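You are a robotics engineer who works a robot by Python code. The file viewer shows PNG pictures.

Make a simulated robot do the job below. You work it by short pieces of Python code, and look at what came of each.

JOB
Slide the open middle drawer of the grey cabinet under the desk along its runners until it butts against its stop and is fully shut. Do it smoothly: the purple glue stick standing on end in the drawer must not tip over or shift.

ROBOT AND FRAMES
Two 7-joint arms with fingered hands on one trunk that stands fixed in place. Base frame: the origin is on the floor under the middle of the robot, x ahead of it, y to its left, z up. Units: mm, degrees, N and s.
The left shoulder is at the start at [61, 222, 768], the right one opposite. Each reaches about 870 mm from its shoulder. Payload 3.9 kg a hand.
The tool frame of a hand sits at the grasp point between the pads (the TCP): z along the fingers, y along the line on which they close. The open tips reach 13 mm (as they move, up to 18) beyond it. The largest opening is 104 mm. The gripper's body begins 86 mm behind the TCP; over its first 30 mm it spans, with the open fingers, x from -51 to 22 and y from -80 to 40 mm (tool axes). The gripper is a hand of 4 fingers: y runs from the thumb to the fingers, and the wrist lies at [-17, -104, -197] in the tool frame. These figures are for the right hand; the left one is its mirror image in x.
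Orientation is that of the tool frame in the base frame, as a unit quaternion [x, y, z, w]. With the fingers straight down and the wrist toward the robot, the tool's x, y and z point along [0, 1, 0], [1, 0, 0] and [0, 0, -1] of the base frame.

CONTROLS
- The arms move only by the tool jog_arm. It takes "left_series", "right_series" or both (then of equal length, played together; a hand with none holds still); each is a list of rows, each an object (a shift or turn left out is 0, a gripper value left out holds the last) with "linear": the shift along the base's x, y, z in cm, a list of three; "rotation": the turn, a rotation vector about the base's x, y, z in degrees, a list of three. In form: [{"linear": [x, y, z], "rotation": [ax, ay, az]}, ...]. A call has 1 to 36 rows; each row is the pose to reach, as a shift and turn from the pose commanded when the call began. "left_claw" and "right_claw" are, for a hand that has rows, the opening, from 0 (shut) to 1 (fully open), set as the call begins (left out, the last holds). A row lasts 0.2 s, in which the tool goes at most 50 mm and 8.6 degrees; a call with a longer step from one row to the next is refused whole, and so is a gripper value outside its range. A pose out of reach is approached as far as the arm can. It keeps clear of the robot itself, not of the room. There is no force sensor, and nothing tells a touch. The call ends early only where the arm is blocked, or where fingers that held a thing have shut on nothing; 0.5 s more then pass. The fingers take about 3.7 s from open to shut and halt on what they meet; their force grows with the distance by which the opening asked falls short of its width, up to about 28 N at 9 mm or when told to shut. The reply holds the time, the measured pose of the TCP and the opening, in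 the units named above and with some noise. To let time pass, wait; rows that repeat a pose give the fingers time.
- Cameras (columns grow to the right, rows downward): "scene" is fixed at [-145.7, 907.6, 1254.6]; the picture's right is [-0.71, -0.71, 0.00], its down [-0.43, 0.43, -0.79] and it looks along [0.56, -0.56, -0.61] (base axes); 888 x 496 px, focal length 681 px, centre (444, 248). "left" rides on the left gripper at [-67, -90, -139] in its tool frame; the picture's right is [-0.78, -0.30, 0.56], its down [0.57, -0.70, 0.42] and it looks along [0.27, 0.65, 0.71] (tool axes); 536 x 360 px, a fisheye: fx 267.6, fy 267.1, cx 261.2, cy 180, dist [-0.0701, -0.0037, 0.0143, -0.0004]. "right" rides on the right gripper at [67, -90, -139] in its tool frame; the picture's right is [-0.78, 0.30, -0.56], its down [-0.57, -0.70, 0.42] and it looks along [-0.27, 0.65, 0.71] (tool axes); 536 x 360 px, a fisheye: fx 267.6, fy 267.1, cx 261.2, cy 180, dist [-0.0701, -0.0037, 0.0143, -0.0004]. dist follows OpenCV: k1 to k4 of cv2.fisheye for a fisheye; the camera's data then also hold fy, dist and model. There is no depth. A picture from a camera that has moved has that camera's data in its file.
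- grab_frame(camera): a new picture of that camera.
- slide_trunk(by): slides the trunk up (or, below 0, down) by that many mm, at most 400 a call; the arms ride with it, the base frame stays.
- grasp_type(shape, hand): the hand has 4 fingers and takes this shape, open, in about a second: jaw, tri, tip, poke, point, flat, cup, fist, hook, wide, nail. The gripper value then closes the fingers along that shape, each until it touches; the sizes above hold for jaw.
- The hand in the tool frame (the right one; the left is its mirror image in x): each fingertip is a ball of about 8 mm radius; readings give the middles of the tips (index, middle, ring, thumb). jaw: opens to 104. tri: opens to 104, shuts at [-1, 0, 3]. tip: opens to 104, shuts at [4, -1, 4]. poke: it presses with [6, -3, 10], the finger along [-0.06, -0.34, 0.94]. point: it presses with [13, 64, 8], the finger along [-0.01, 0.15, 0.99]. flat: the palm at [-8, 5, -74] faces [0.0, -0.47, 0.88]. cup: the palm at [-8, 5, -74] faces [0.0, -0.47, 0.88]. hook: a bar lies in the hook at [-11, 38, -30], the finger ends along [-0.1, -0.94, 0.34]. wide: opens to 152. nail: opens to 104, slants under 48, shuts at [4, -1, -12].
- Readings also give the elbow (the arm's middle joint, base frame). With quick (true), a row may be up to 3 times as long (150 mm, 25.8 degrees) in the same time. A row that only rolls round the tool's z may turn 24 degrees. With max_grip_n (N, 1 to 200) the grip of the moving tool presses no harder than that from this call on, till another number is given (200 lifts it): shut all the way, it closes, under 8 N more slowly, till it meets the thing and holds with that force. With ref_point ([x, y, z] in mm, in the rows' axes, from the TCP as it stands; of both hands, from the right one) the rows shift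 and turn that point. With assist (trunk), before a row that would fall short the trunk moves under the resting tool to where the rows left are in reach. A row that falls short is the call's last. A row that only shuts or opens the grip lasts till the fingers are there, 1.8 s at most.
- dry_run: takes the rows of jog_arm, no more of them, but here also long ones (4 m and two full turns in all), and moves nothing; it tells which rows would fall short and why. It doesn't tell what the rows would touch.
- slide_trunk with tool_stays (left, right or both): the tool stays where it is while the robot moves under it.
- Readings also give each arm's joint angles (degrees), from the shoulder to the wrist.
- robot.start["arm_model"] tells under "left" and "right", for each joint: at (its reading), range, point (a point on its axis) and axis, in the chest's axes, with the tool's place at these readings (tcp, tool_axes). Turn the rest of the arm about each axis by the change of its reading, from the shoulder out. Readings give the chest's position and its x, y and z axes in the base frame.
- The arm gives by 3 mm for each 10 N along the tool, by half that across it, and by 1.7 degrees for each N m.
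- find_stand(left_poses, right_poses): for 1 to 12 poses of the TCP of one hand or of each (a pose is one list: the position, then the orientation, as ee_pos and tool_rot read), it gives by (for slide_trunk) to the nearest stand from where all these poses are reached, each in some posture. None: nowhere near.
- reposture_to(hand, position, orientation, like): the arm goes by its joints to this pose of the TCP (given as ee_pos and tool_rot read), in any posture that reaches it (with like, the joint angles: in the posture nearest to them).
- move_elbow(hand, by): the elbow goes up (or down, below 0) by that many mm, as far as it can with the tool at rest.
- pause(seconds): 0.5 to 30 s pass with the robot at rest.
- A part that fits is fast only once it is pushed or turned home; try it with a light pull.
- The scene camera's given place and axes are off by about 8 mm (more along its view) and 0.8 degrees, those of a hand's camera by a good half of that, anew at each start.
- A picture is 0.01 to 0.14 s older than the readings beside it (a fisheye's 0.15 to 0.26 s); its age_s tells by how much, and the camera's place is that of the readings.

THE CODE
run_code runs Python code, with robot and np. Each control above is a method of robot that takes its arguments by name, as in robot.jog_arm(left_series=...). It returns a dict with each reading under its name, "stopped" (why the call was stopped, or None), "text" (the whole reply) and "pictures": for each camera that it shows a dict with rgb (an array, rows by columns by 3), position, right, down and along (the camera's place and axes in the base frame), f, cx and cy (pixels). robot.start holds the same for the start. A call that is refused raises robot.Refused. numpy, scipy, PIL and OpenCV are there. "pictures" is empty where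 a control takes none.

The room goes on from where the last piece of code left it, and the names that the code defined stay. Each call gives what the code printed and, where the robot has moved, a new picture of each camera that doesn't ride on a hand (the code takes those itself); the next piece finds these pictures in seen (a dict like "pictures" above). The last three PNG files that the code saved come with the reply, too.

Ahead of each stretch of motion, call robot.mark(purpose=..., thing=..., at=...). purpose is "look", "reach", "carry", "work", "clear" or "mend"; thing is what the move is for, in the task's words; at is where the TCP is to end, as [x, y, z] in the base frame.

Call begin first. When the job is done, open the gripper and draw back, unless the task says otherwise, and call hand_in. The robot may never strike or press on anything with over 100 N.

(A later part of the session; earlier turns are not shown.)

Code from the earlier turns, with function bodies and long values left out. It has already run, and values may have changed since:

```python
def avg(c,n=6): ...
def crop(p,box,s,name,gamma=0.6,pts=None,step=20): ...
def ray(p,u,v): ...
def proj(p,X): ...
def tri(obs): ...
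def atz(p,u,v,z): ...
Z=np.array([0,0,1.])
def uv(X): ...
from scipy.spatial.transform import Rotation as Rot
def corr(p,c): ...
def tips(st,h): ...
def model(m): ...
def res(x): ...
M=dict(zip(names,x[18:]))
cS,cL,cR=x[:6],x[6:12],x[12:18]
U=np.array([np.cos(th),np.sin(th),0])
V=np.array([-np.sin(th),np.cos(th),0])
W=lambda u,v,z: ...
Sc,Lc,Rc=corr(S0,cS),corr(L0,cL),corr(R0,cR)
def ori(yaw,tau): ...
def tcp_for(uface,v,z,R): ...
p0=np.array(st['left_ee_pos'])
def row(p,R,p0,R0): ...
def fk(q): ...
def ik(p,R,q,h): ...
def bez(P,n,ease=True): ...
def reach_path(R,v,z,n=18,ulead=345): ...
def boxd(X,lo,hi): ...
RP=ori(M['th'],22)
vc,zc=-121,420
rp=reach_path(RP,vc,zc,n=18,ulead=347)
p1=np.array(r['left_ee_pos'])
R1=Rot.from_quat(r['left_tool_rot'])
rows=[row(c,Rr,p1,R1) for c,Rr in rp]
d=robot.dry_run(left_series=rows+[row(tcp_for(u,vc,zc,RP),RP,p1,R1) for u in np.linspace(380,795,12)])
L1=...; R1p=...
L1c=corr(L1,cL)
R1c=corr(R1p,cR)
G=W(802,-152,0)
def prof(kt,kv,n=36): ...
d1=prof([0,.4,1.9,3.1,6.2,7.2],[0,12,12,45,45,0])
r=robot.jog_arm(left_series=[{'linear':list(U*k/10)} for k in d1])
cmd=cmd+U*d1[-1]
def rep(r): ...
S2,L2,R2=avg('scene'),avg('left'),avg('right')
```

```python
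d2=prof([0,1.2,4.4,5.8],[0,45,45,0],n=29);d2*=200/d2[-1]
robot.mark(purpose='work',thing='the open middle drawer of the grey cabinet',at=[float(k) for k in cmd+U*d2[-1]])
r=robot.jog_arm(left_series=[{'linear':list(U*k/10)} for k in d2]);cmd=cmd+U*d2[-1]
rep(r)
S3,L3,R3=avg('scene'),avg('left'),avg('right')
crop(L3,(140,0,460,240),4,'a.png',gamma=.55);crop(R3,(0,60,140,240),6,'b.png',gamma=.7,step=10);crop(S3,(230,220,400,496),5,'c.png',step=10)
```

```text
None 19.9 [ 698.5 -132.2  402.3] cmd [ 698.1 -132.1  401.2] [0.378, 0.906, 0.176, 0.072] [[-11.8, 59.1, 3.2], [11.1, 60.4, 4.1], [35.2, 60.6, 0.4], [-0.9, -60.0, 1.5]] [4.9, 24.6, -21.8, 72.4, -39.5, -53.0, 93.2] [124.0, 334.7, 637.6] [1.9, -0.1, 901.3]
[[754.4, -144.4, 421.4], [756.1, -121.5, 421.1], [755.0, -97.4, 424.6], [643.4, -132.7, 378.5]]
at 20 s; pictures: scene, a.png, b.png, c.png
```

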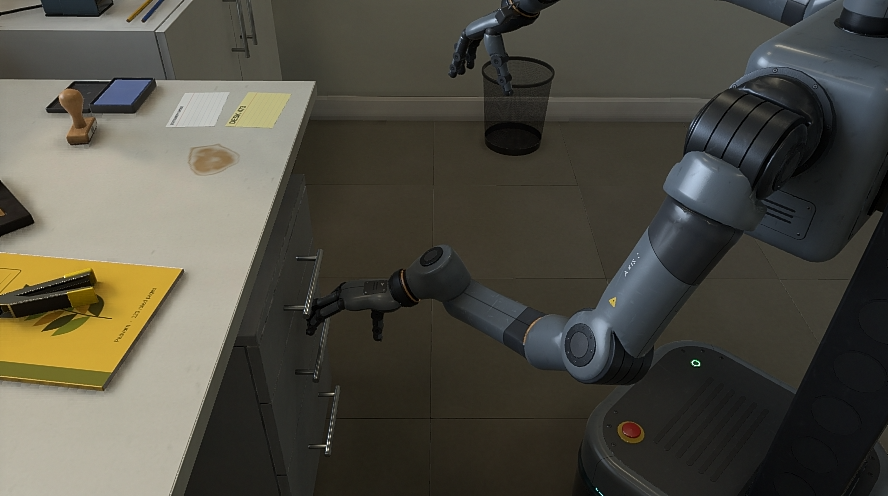

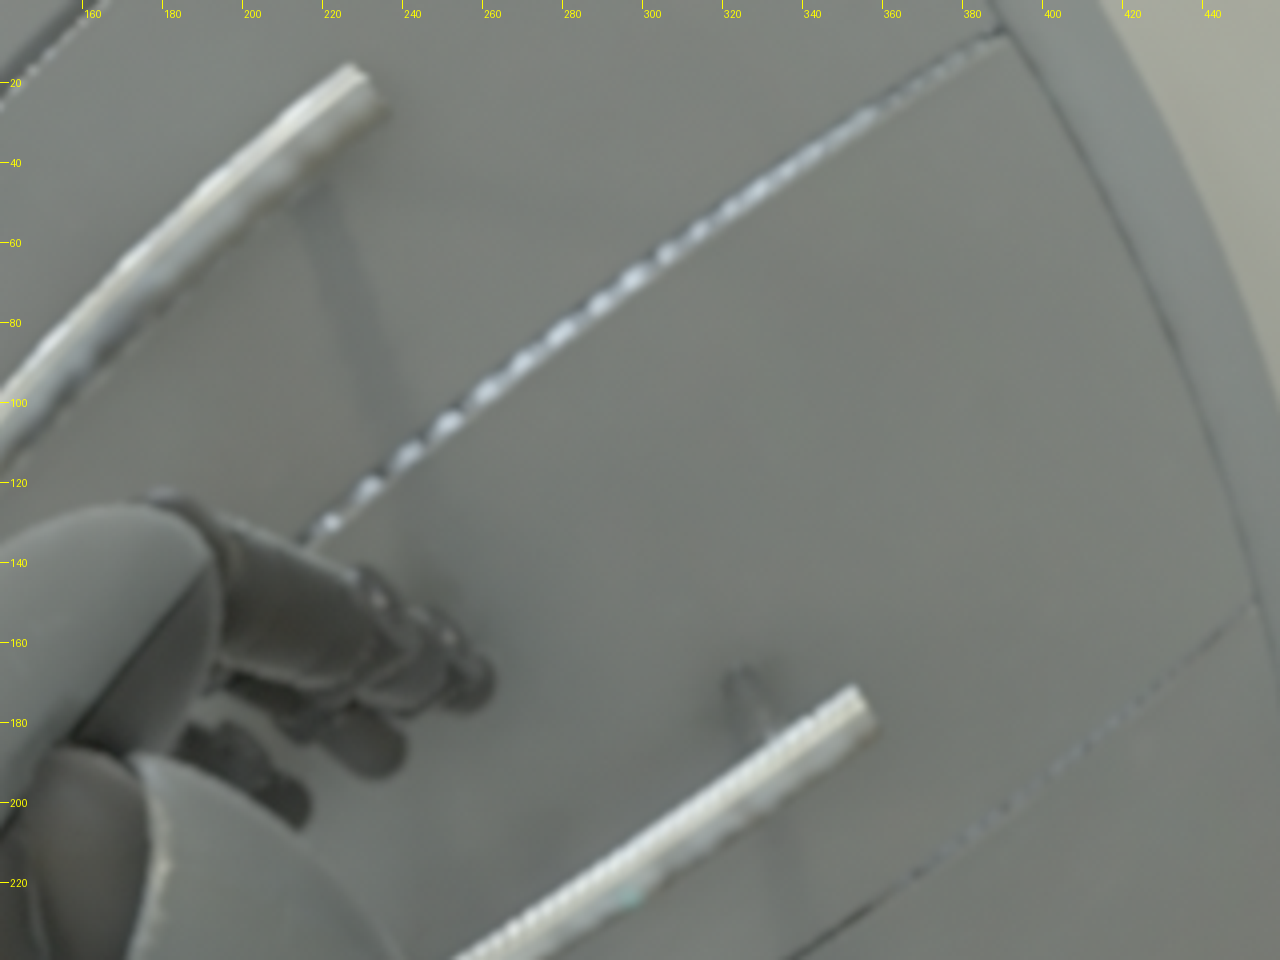

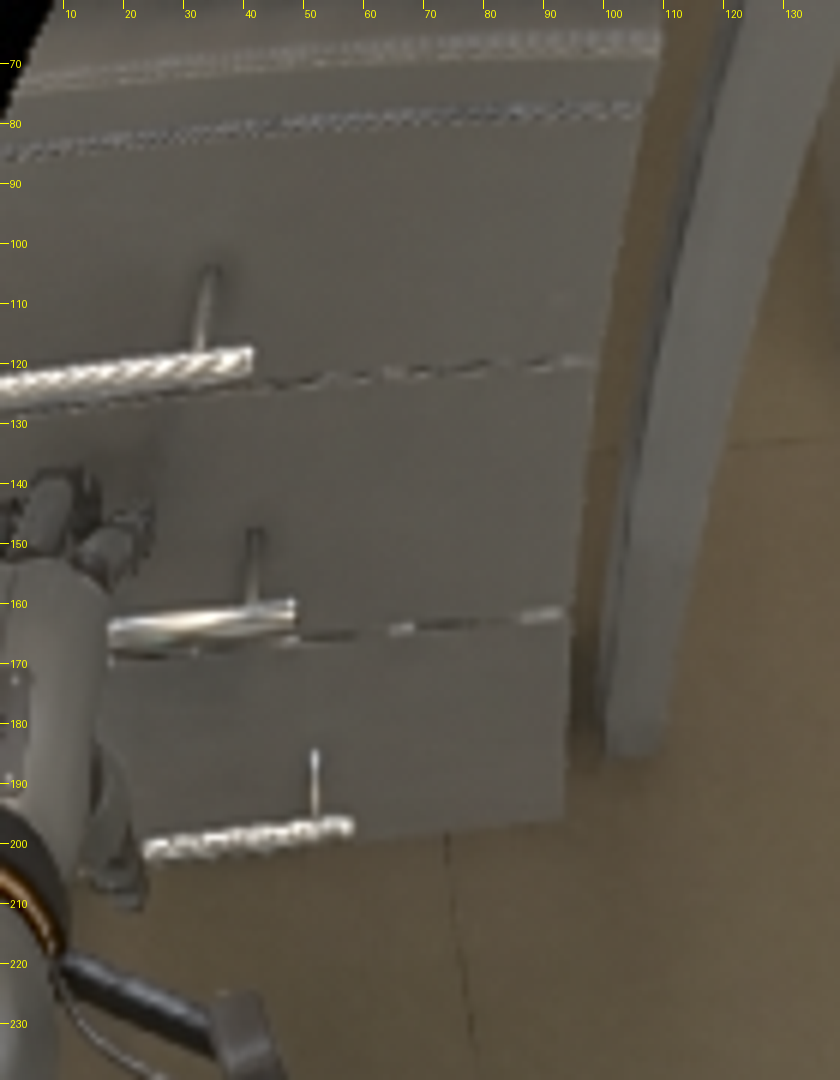

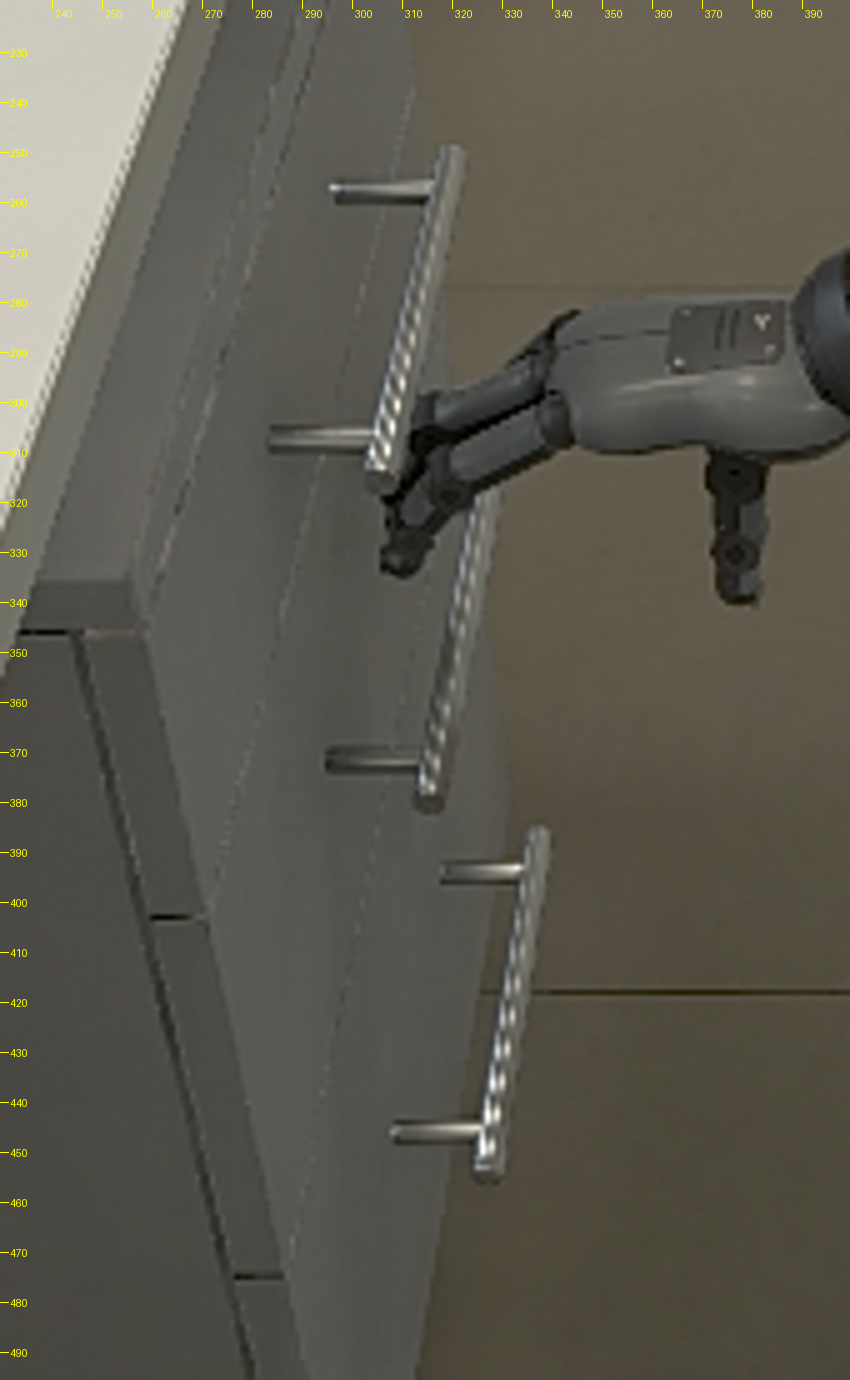

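```python
L3=avg('left',20);S3=avg('scene',12);L3c=corr(L3,cL)
print(uv(L3c['position']))
G3=W(802+420,-152,0)
print([np.round(proj(L3c,G3+z*Z),1) for z in (416,380,350,315)])
crop(L3,(220,65,300,130),12,'a.png',gamma=.8,step=10)
crop(S3,(240,380,310,496),10,'b.png',gamma=.5,step=10)
for n,(a,b) in {'top':(305.7,315.3),'mid':(315.4,379.7),'bottom':(327.3,453.6)}.items():
    d=ray(Sc,a,b);X=Sc['position']+d*(M['hv2']-Sc['position']@V)/(d@V);print(n,uv(X))
```

```text
[ 569.7 -197.6  499.7]
[array([249.1,  83. ]), array([258.5,  93.7]), array([266.1, 102.5]), array([274.8, 112.7])]
top [741.3 -37.3 518.7]
mid [741.9 -37.3 369.2]
bottom [741.2 -37.3 162.9]
at 20 s; pictures: a.png, b.png
```

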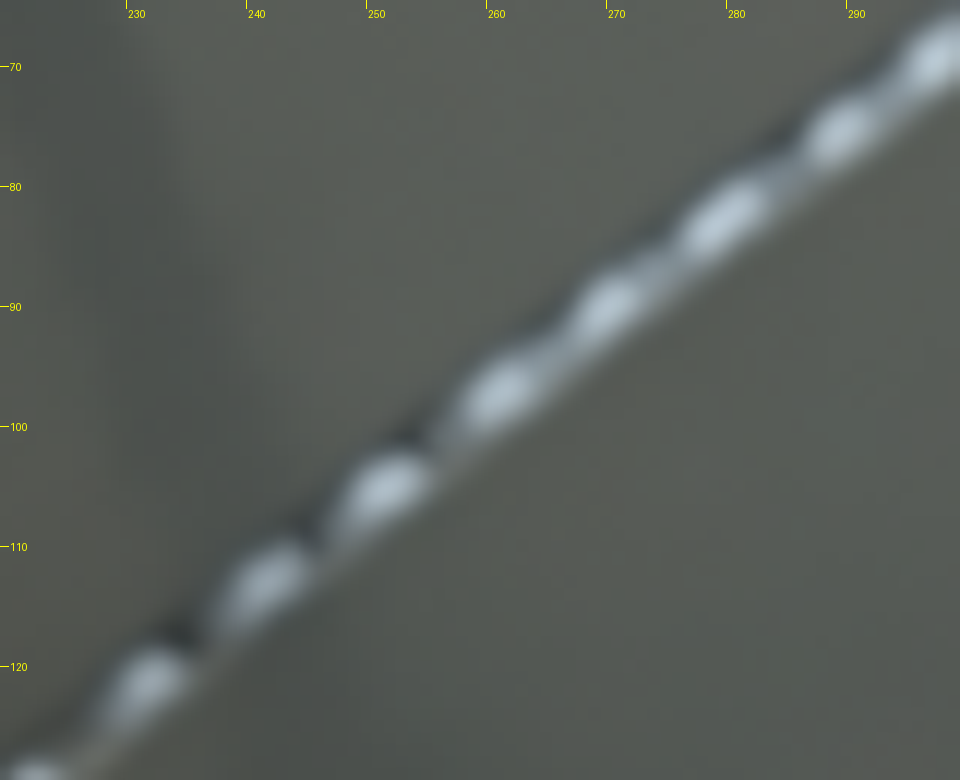

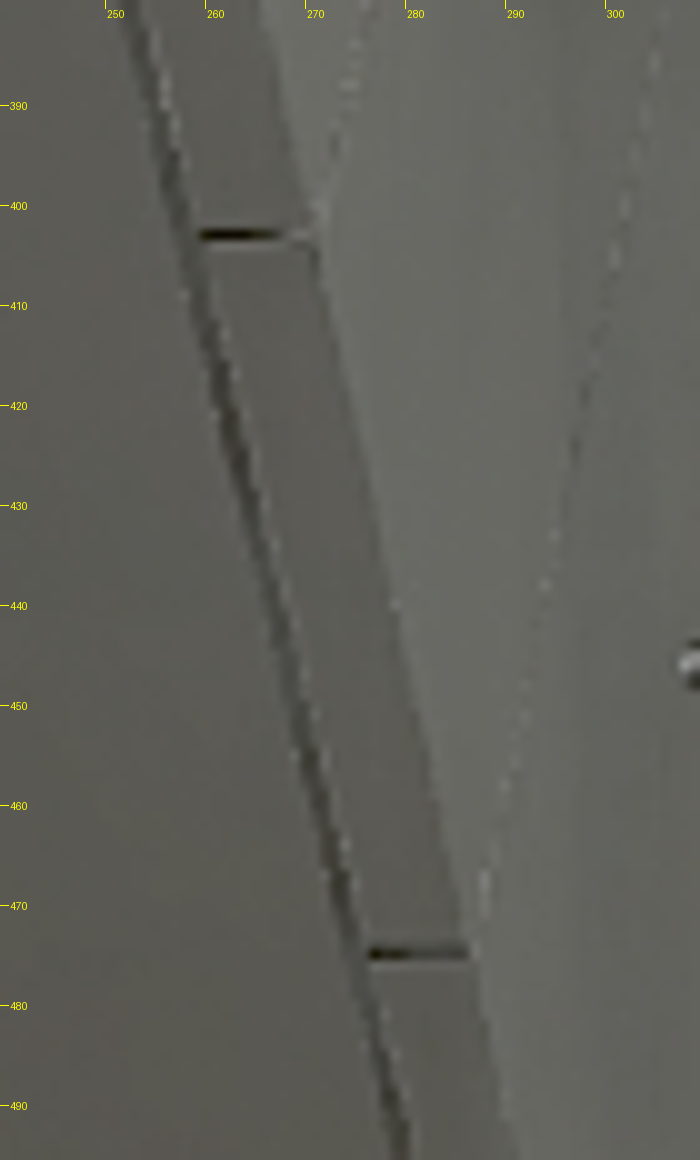

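```python
n=8;s=(1-np.cos(np.pi*np.arange(1,n+1)/n))/2
D=-U*130
robot.mark(purpose='clear',thing='the middle drawer of the grey cabinet',at=[float(k) for k in cmd+D])
r=robot.jog_arm(left_series=[{'linear':list(D*k/10)} for k in s]);cmd=cmd+D
rep(r)
S4,L4=avg('scene',10),avg('left',30);L4c=corr(L4,cL)
pp=[np.round(proj(L4c,G3+z*Z),1) for z in (416,400,380)];print(pp)
crop(L4,(0,0,536,360),2,'a.png',gamma=.7)
q=dict(L4);g=L4['rgb'].mean(2,keepdims=True);q['rgb']=g+(L4['rgb']-g)*3
crop(q,(210,55,295,120),12,'b.png',gamma=.8,step=10)
crop(S4,(230,220,400,496),5,'c.png',step=10)
```

```text
None 22.4 [ 568.9 -131.   402.6] cmd [ 568.1 -132.1  401.2] [0.377, 0.906, 0.175, 0.073] [[-11.8, 59.1, 3.2], [11.1, 60.4, 4.1], [35.2, 60.6, 0.4], [-0.9, -60.0, 1.5]] [-9.1, 21.1, -29.0, 90.0, -48.9, -64.5, 96.2] [47.8, 316.9, 625.6] [1.9, -0.1, 900.5]
[[624.8, -143.0, 421.7], [626.5, -120.1, 421.3], [625.4, -96.0, 424.8], [513.7, -131.6, 378.9]]
[array([247.2,  76.1]), array([250.7,  80.1]), array([255.1,  85. ])]
at 22 s; pictures: scene, a.png, b.png, c.png
```

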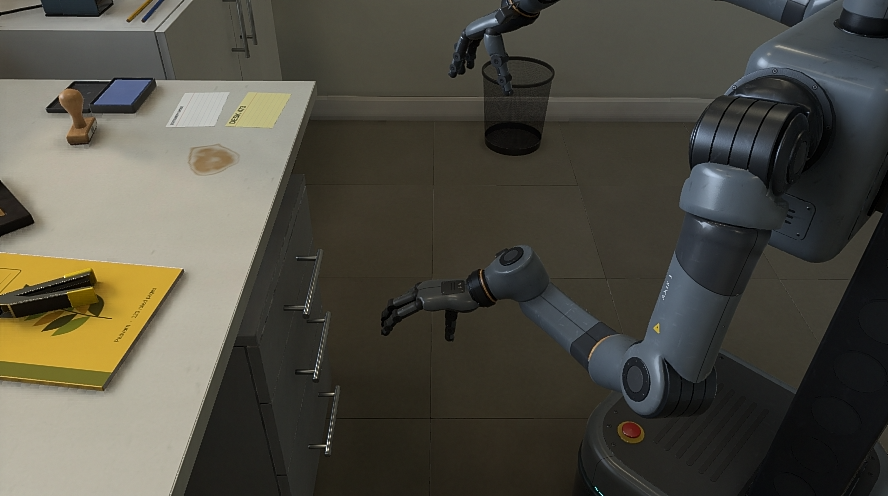

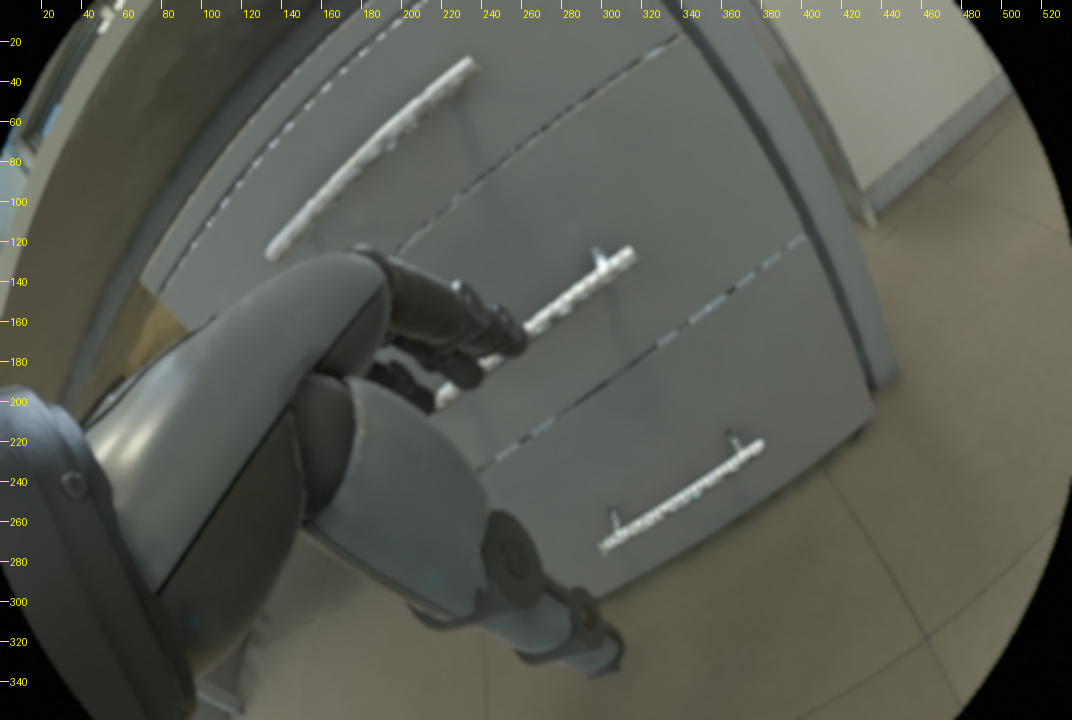

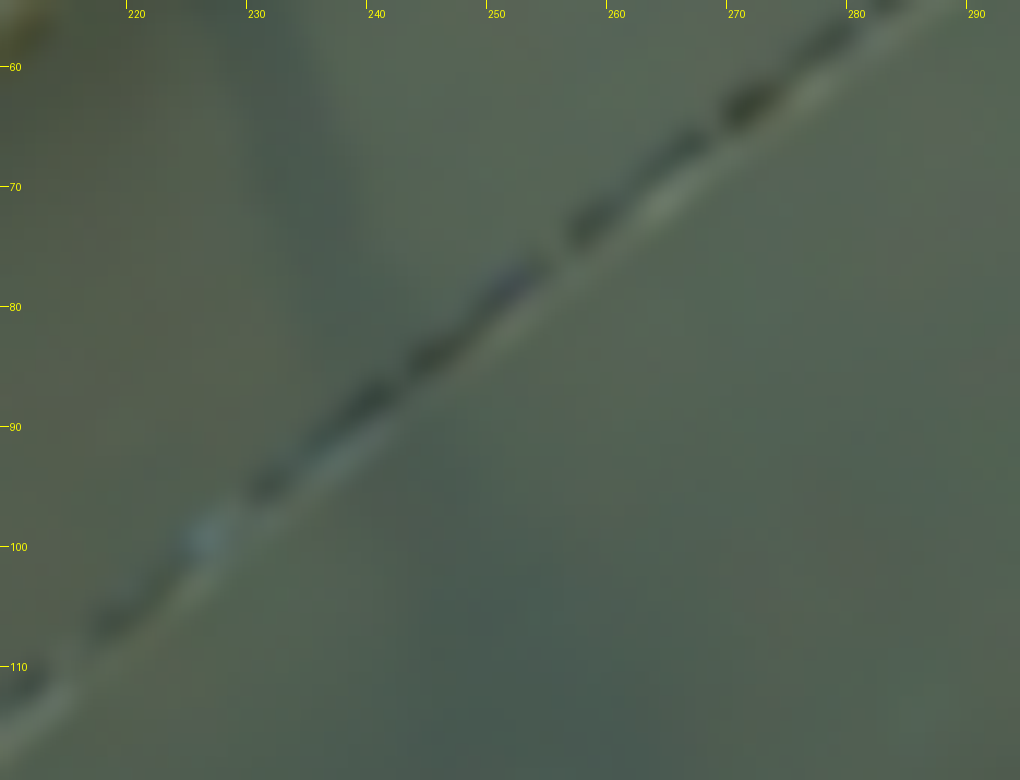

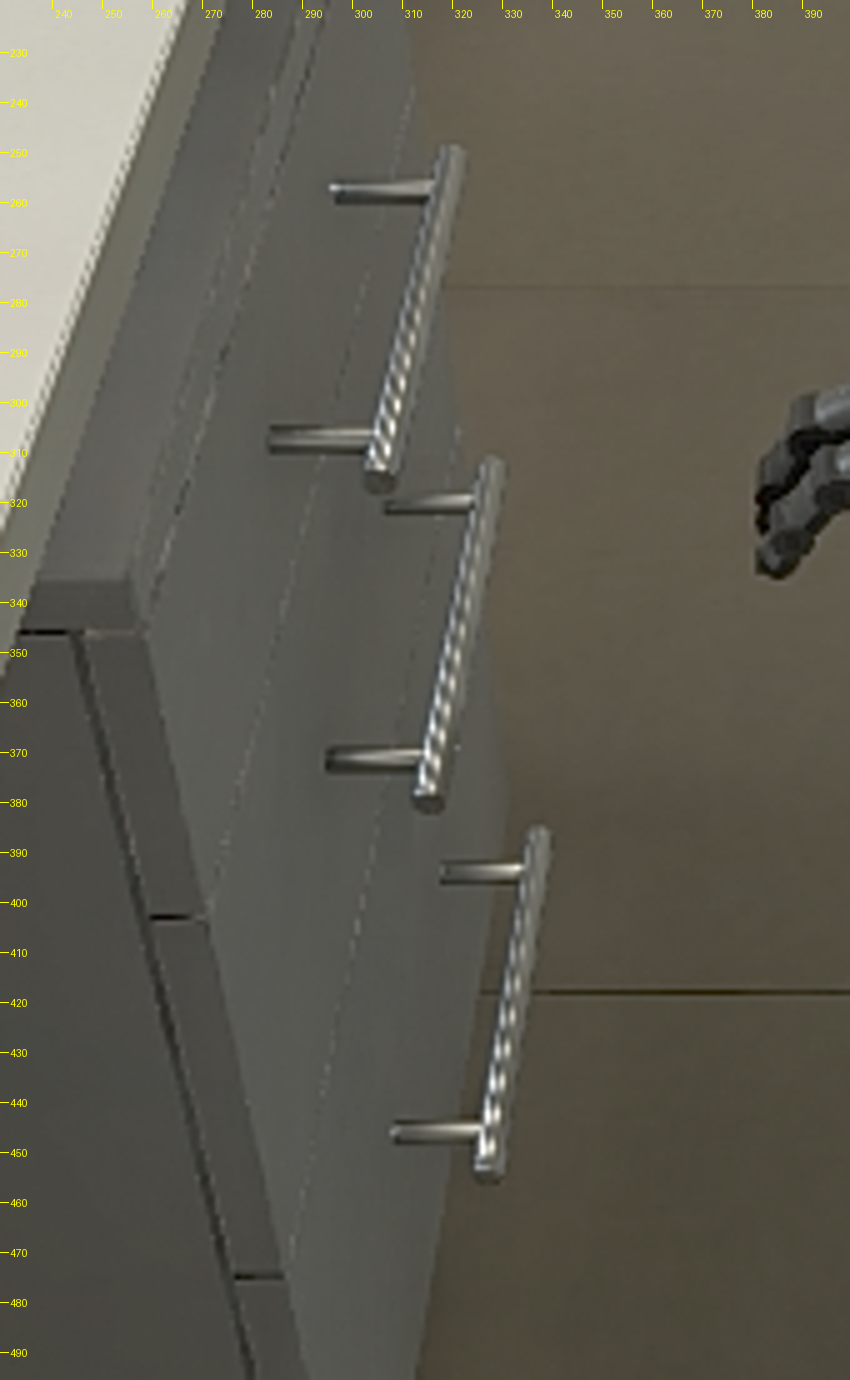

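Request:
hand_in()

```text
Handed in.
```

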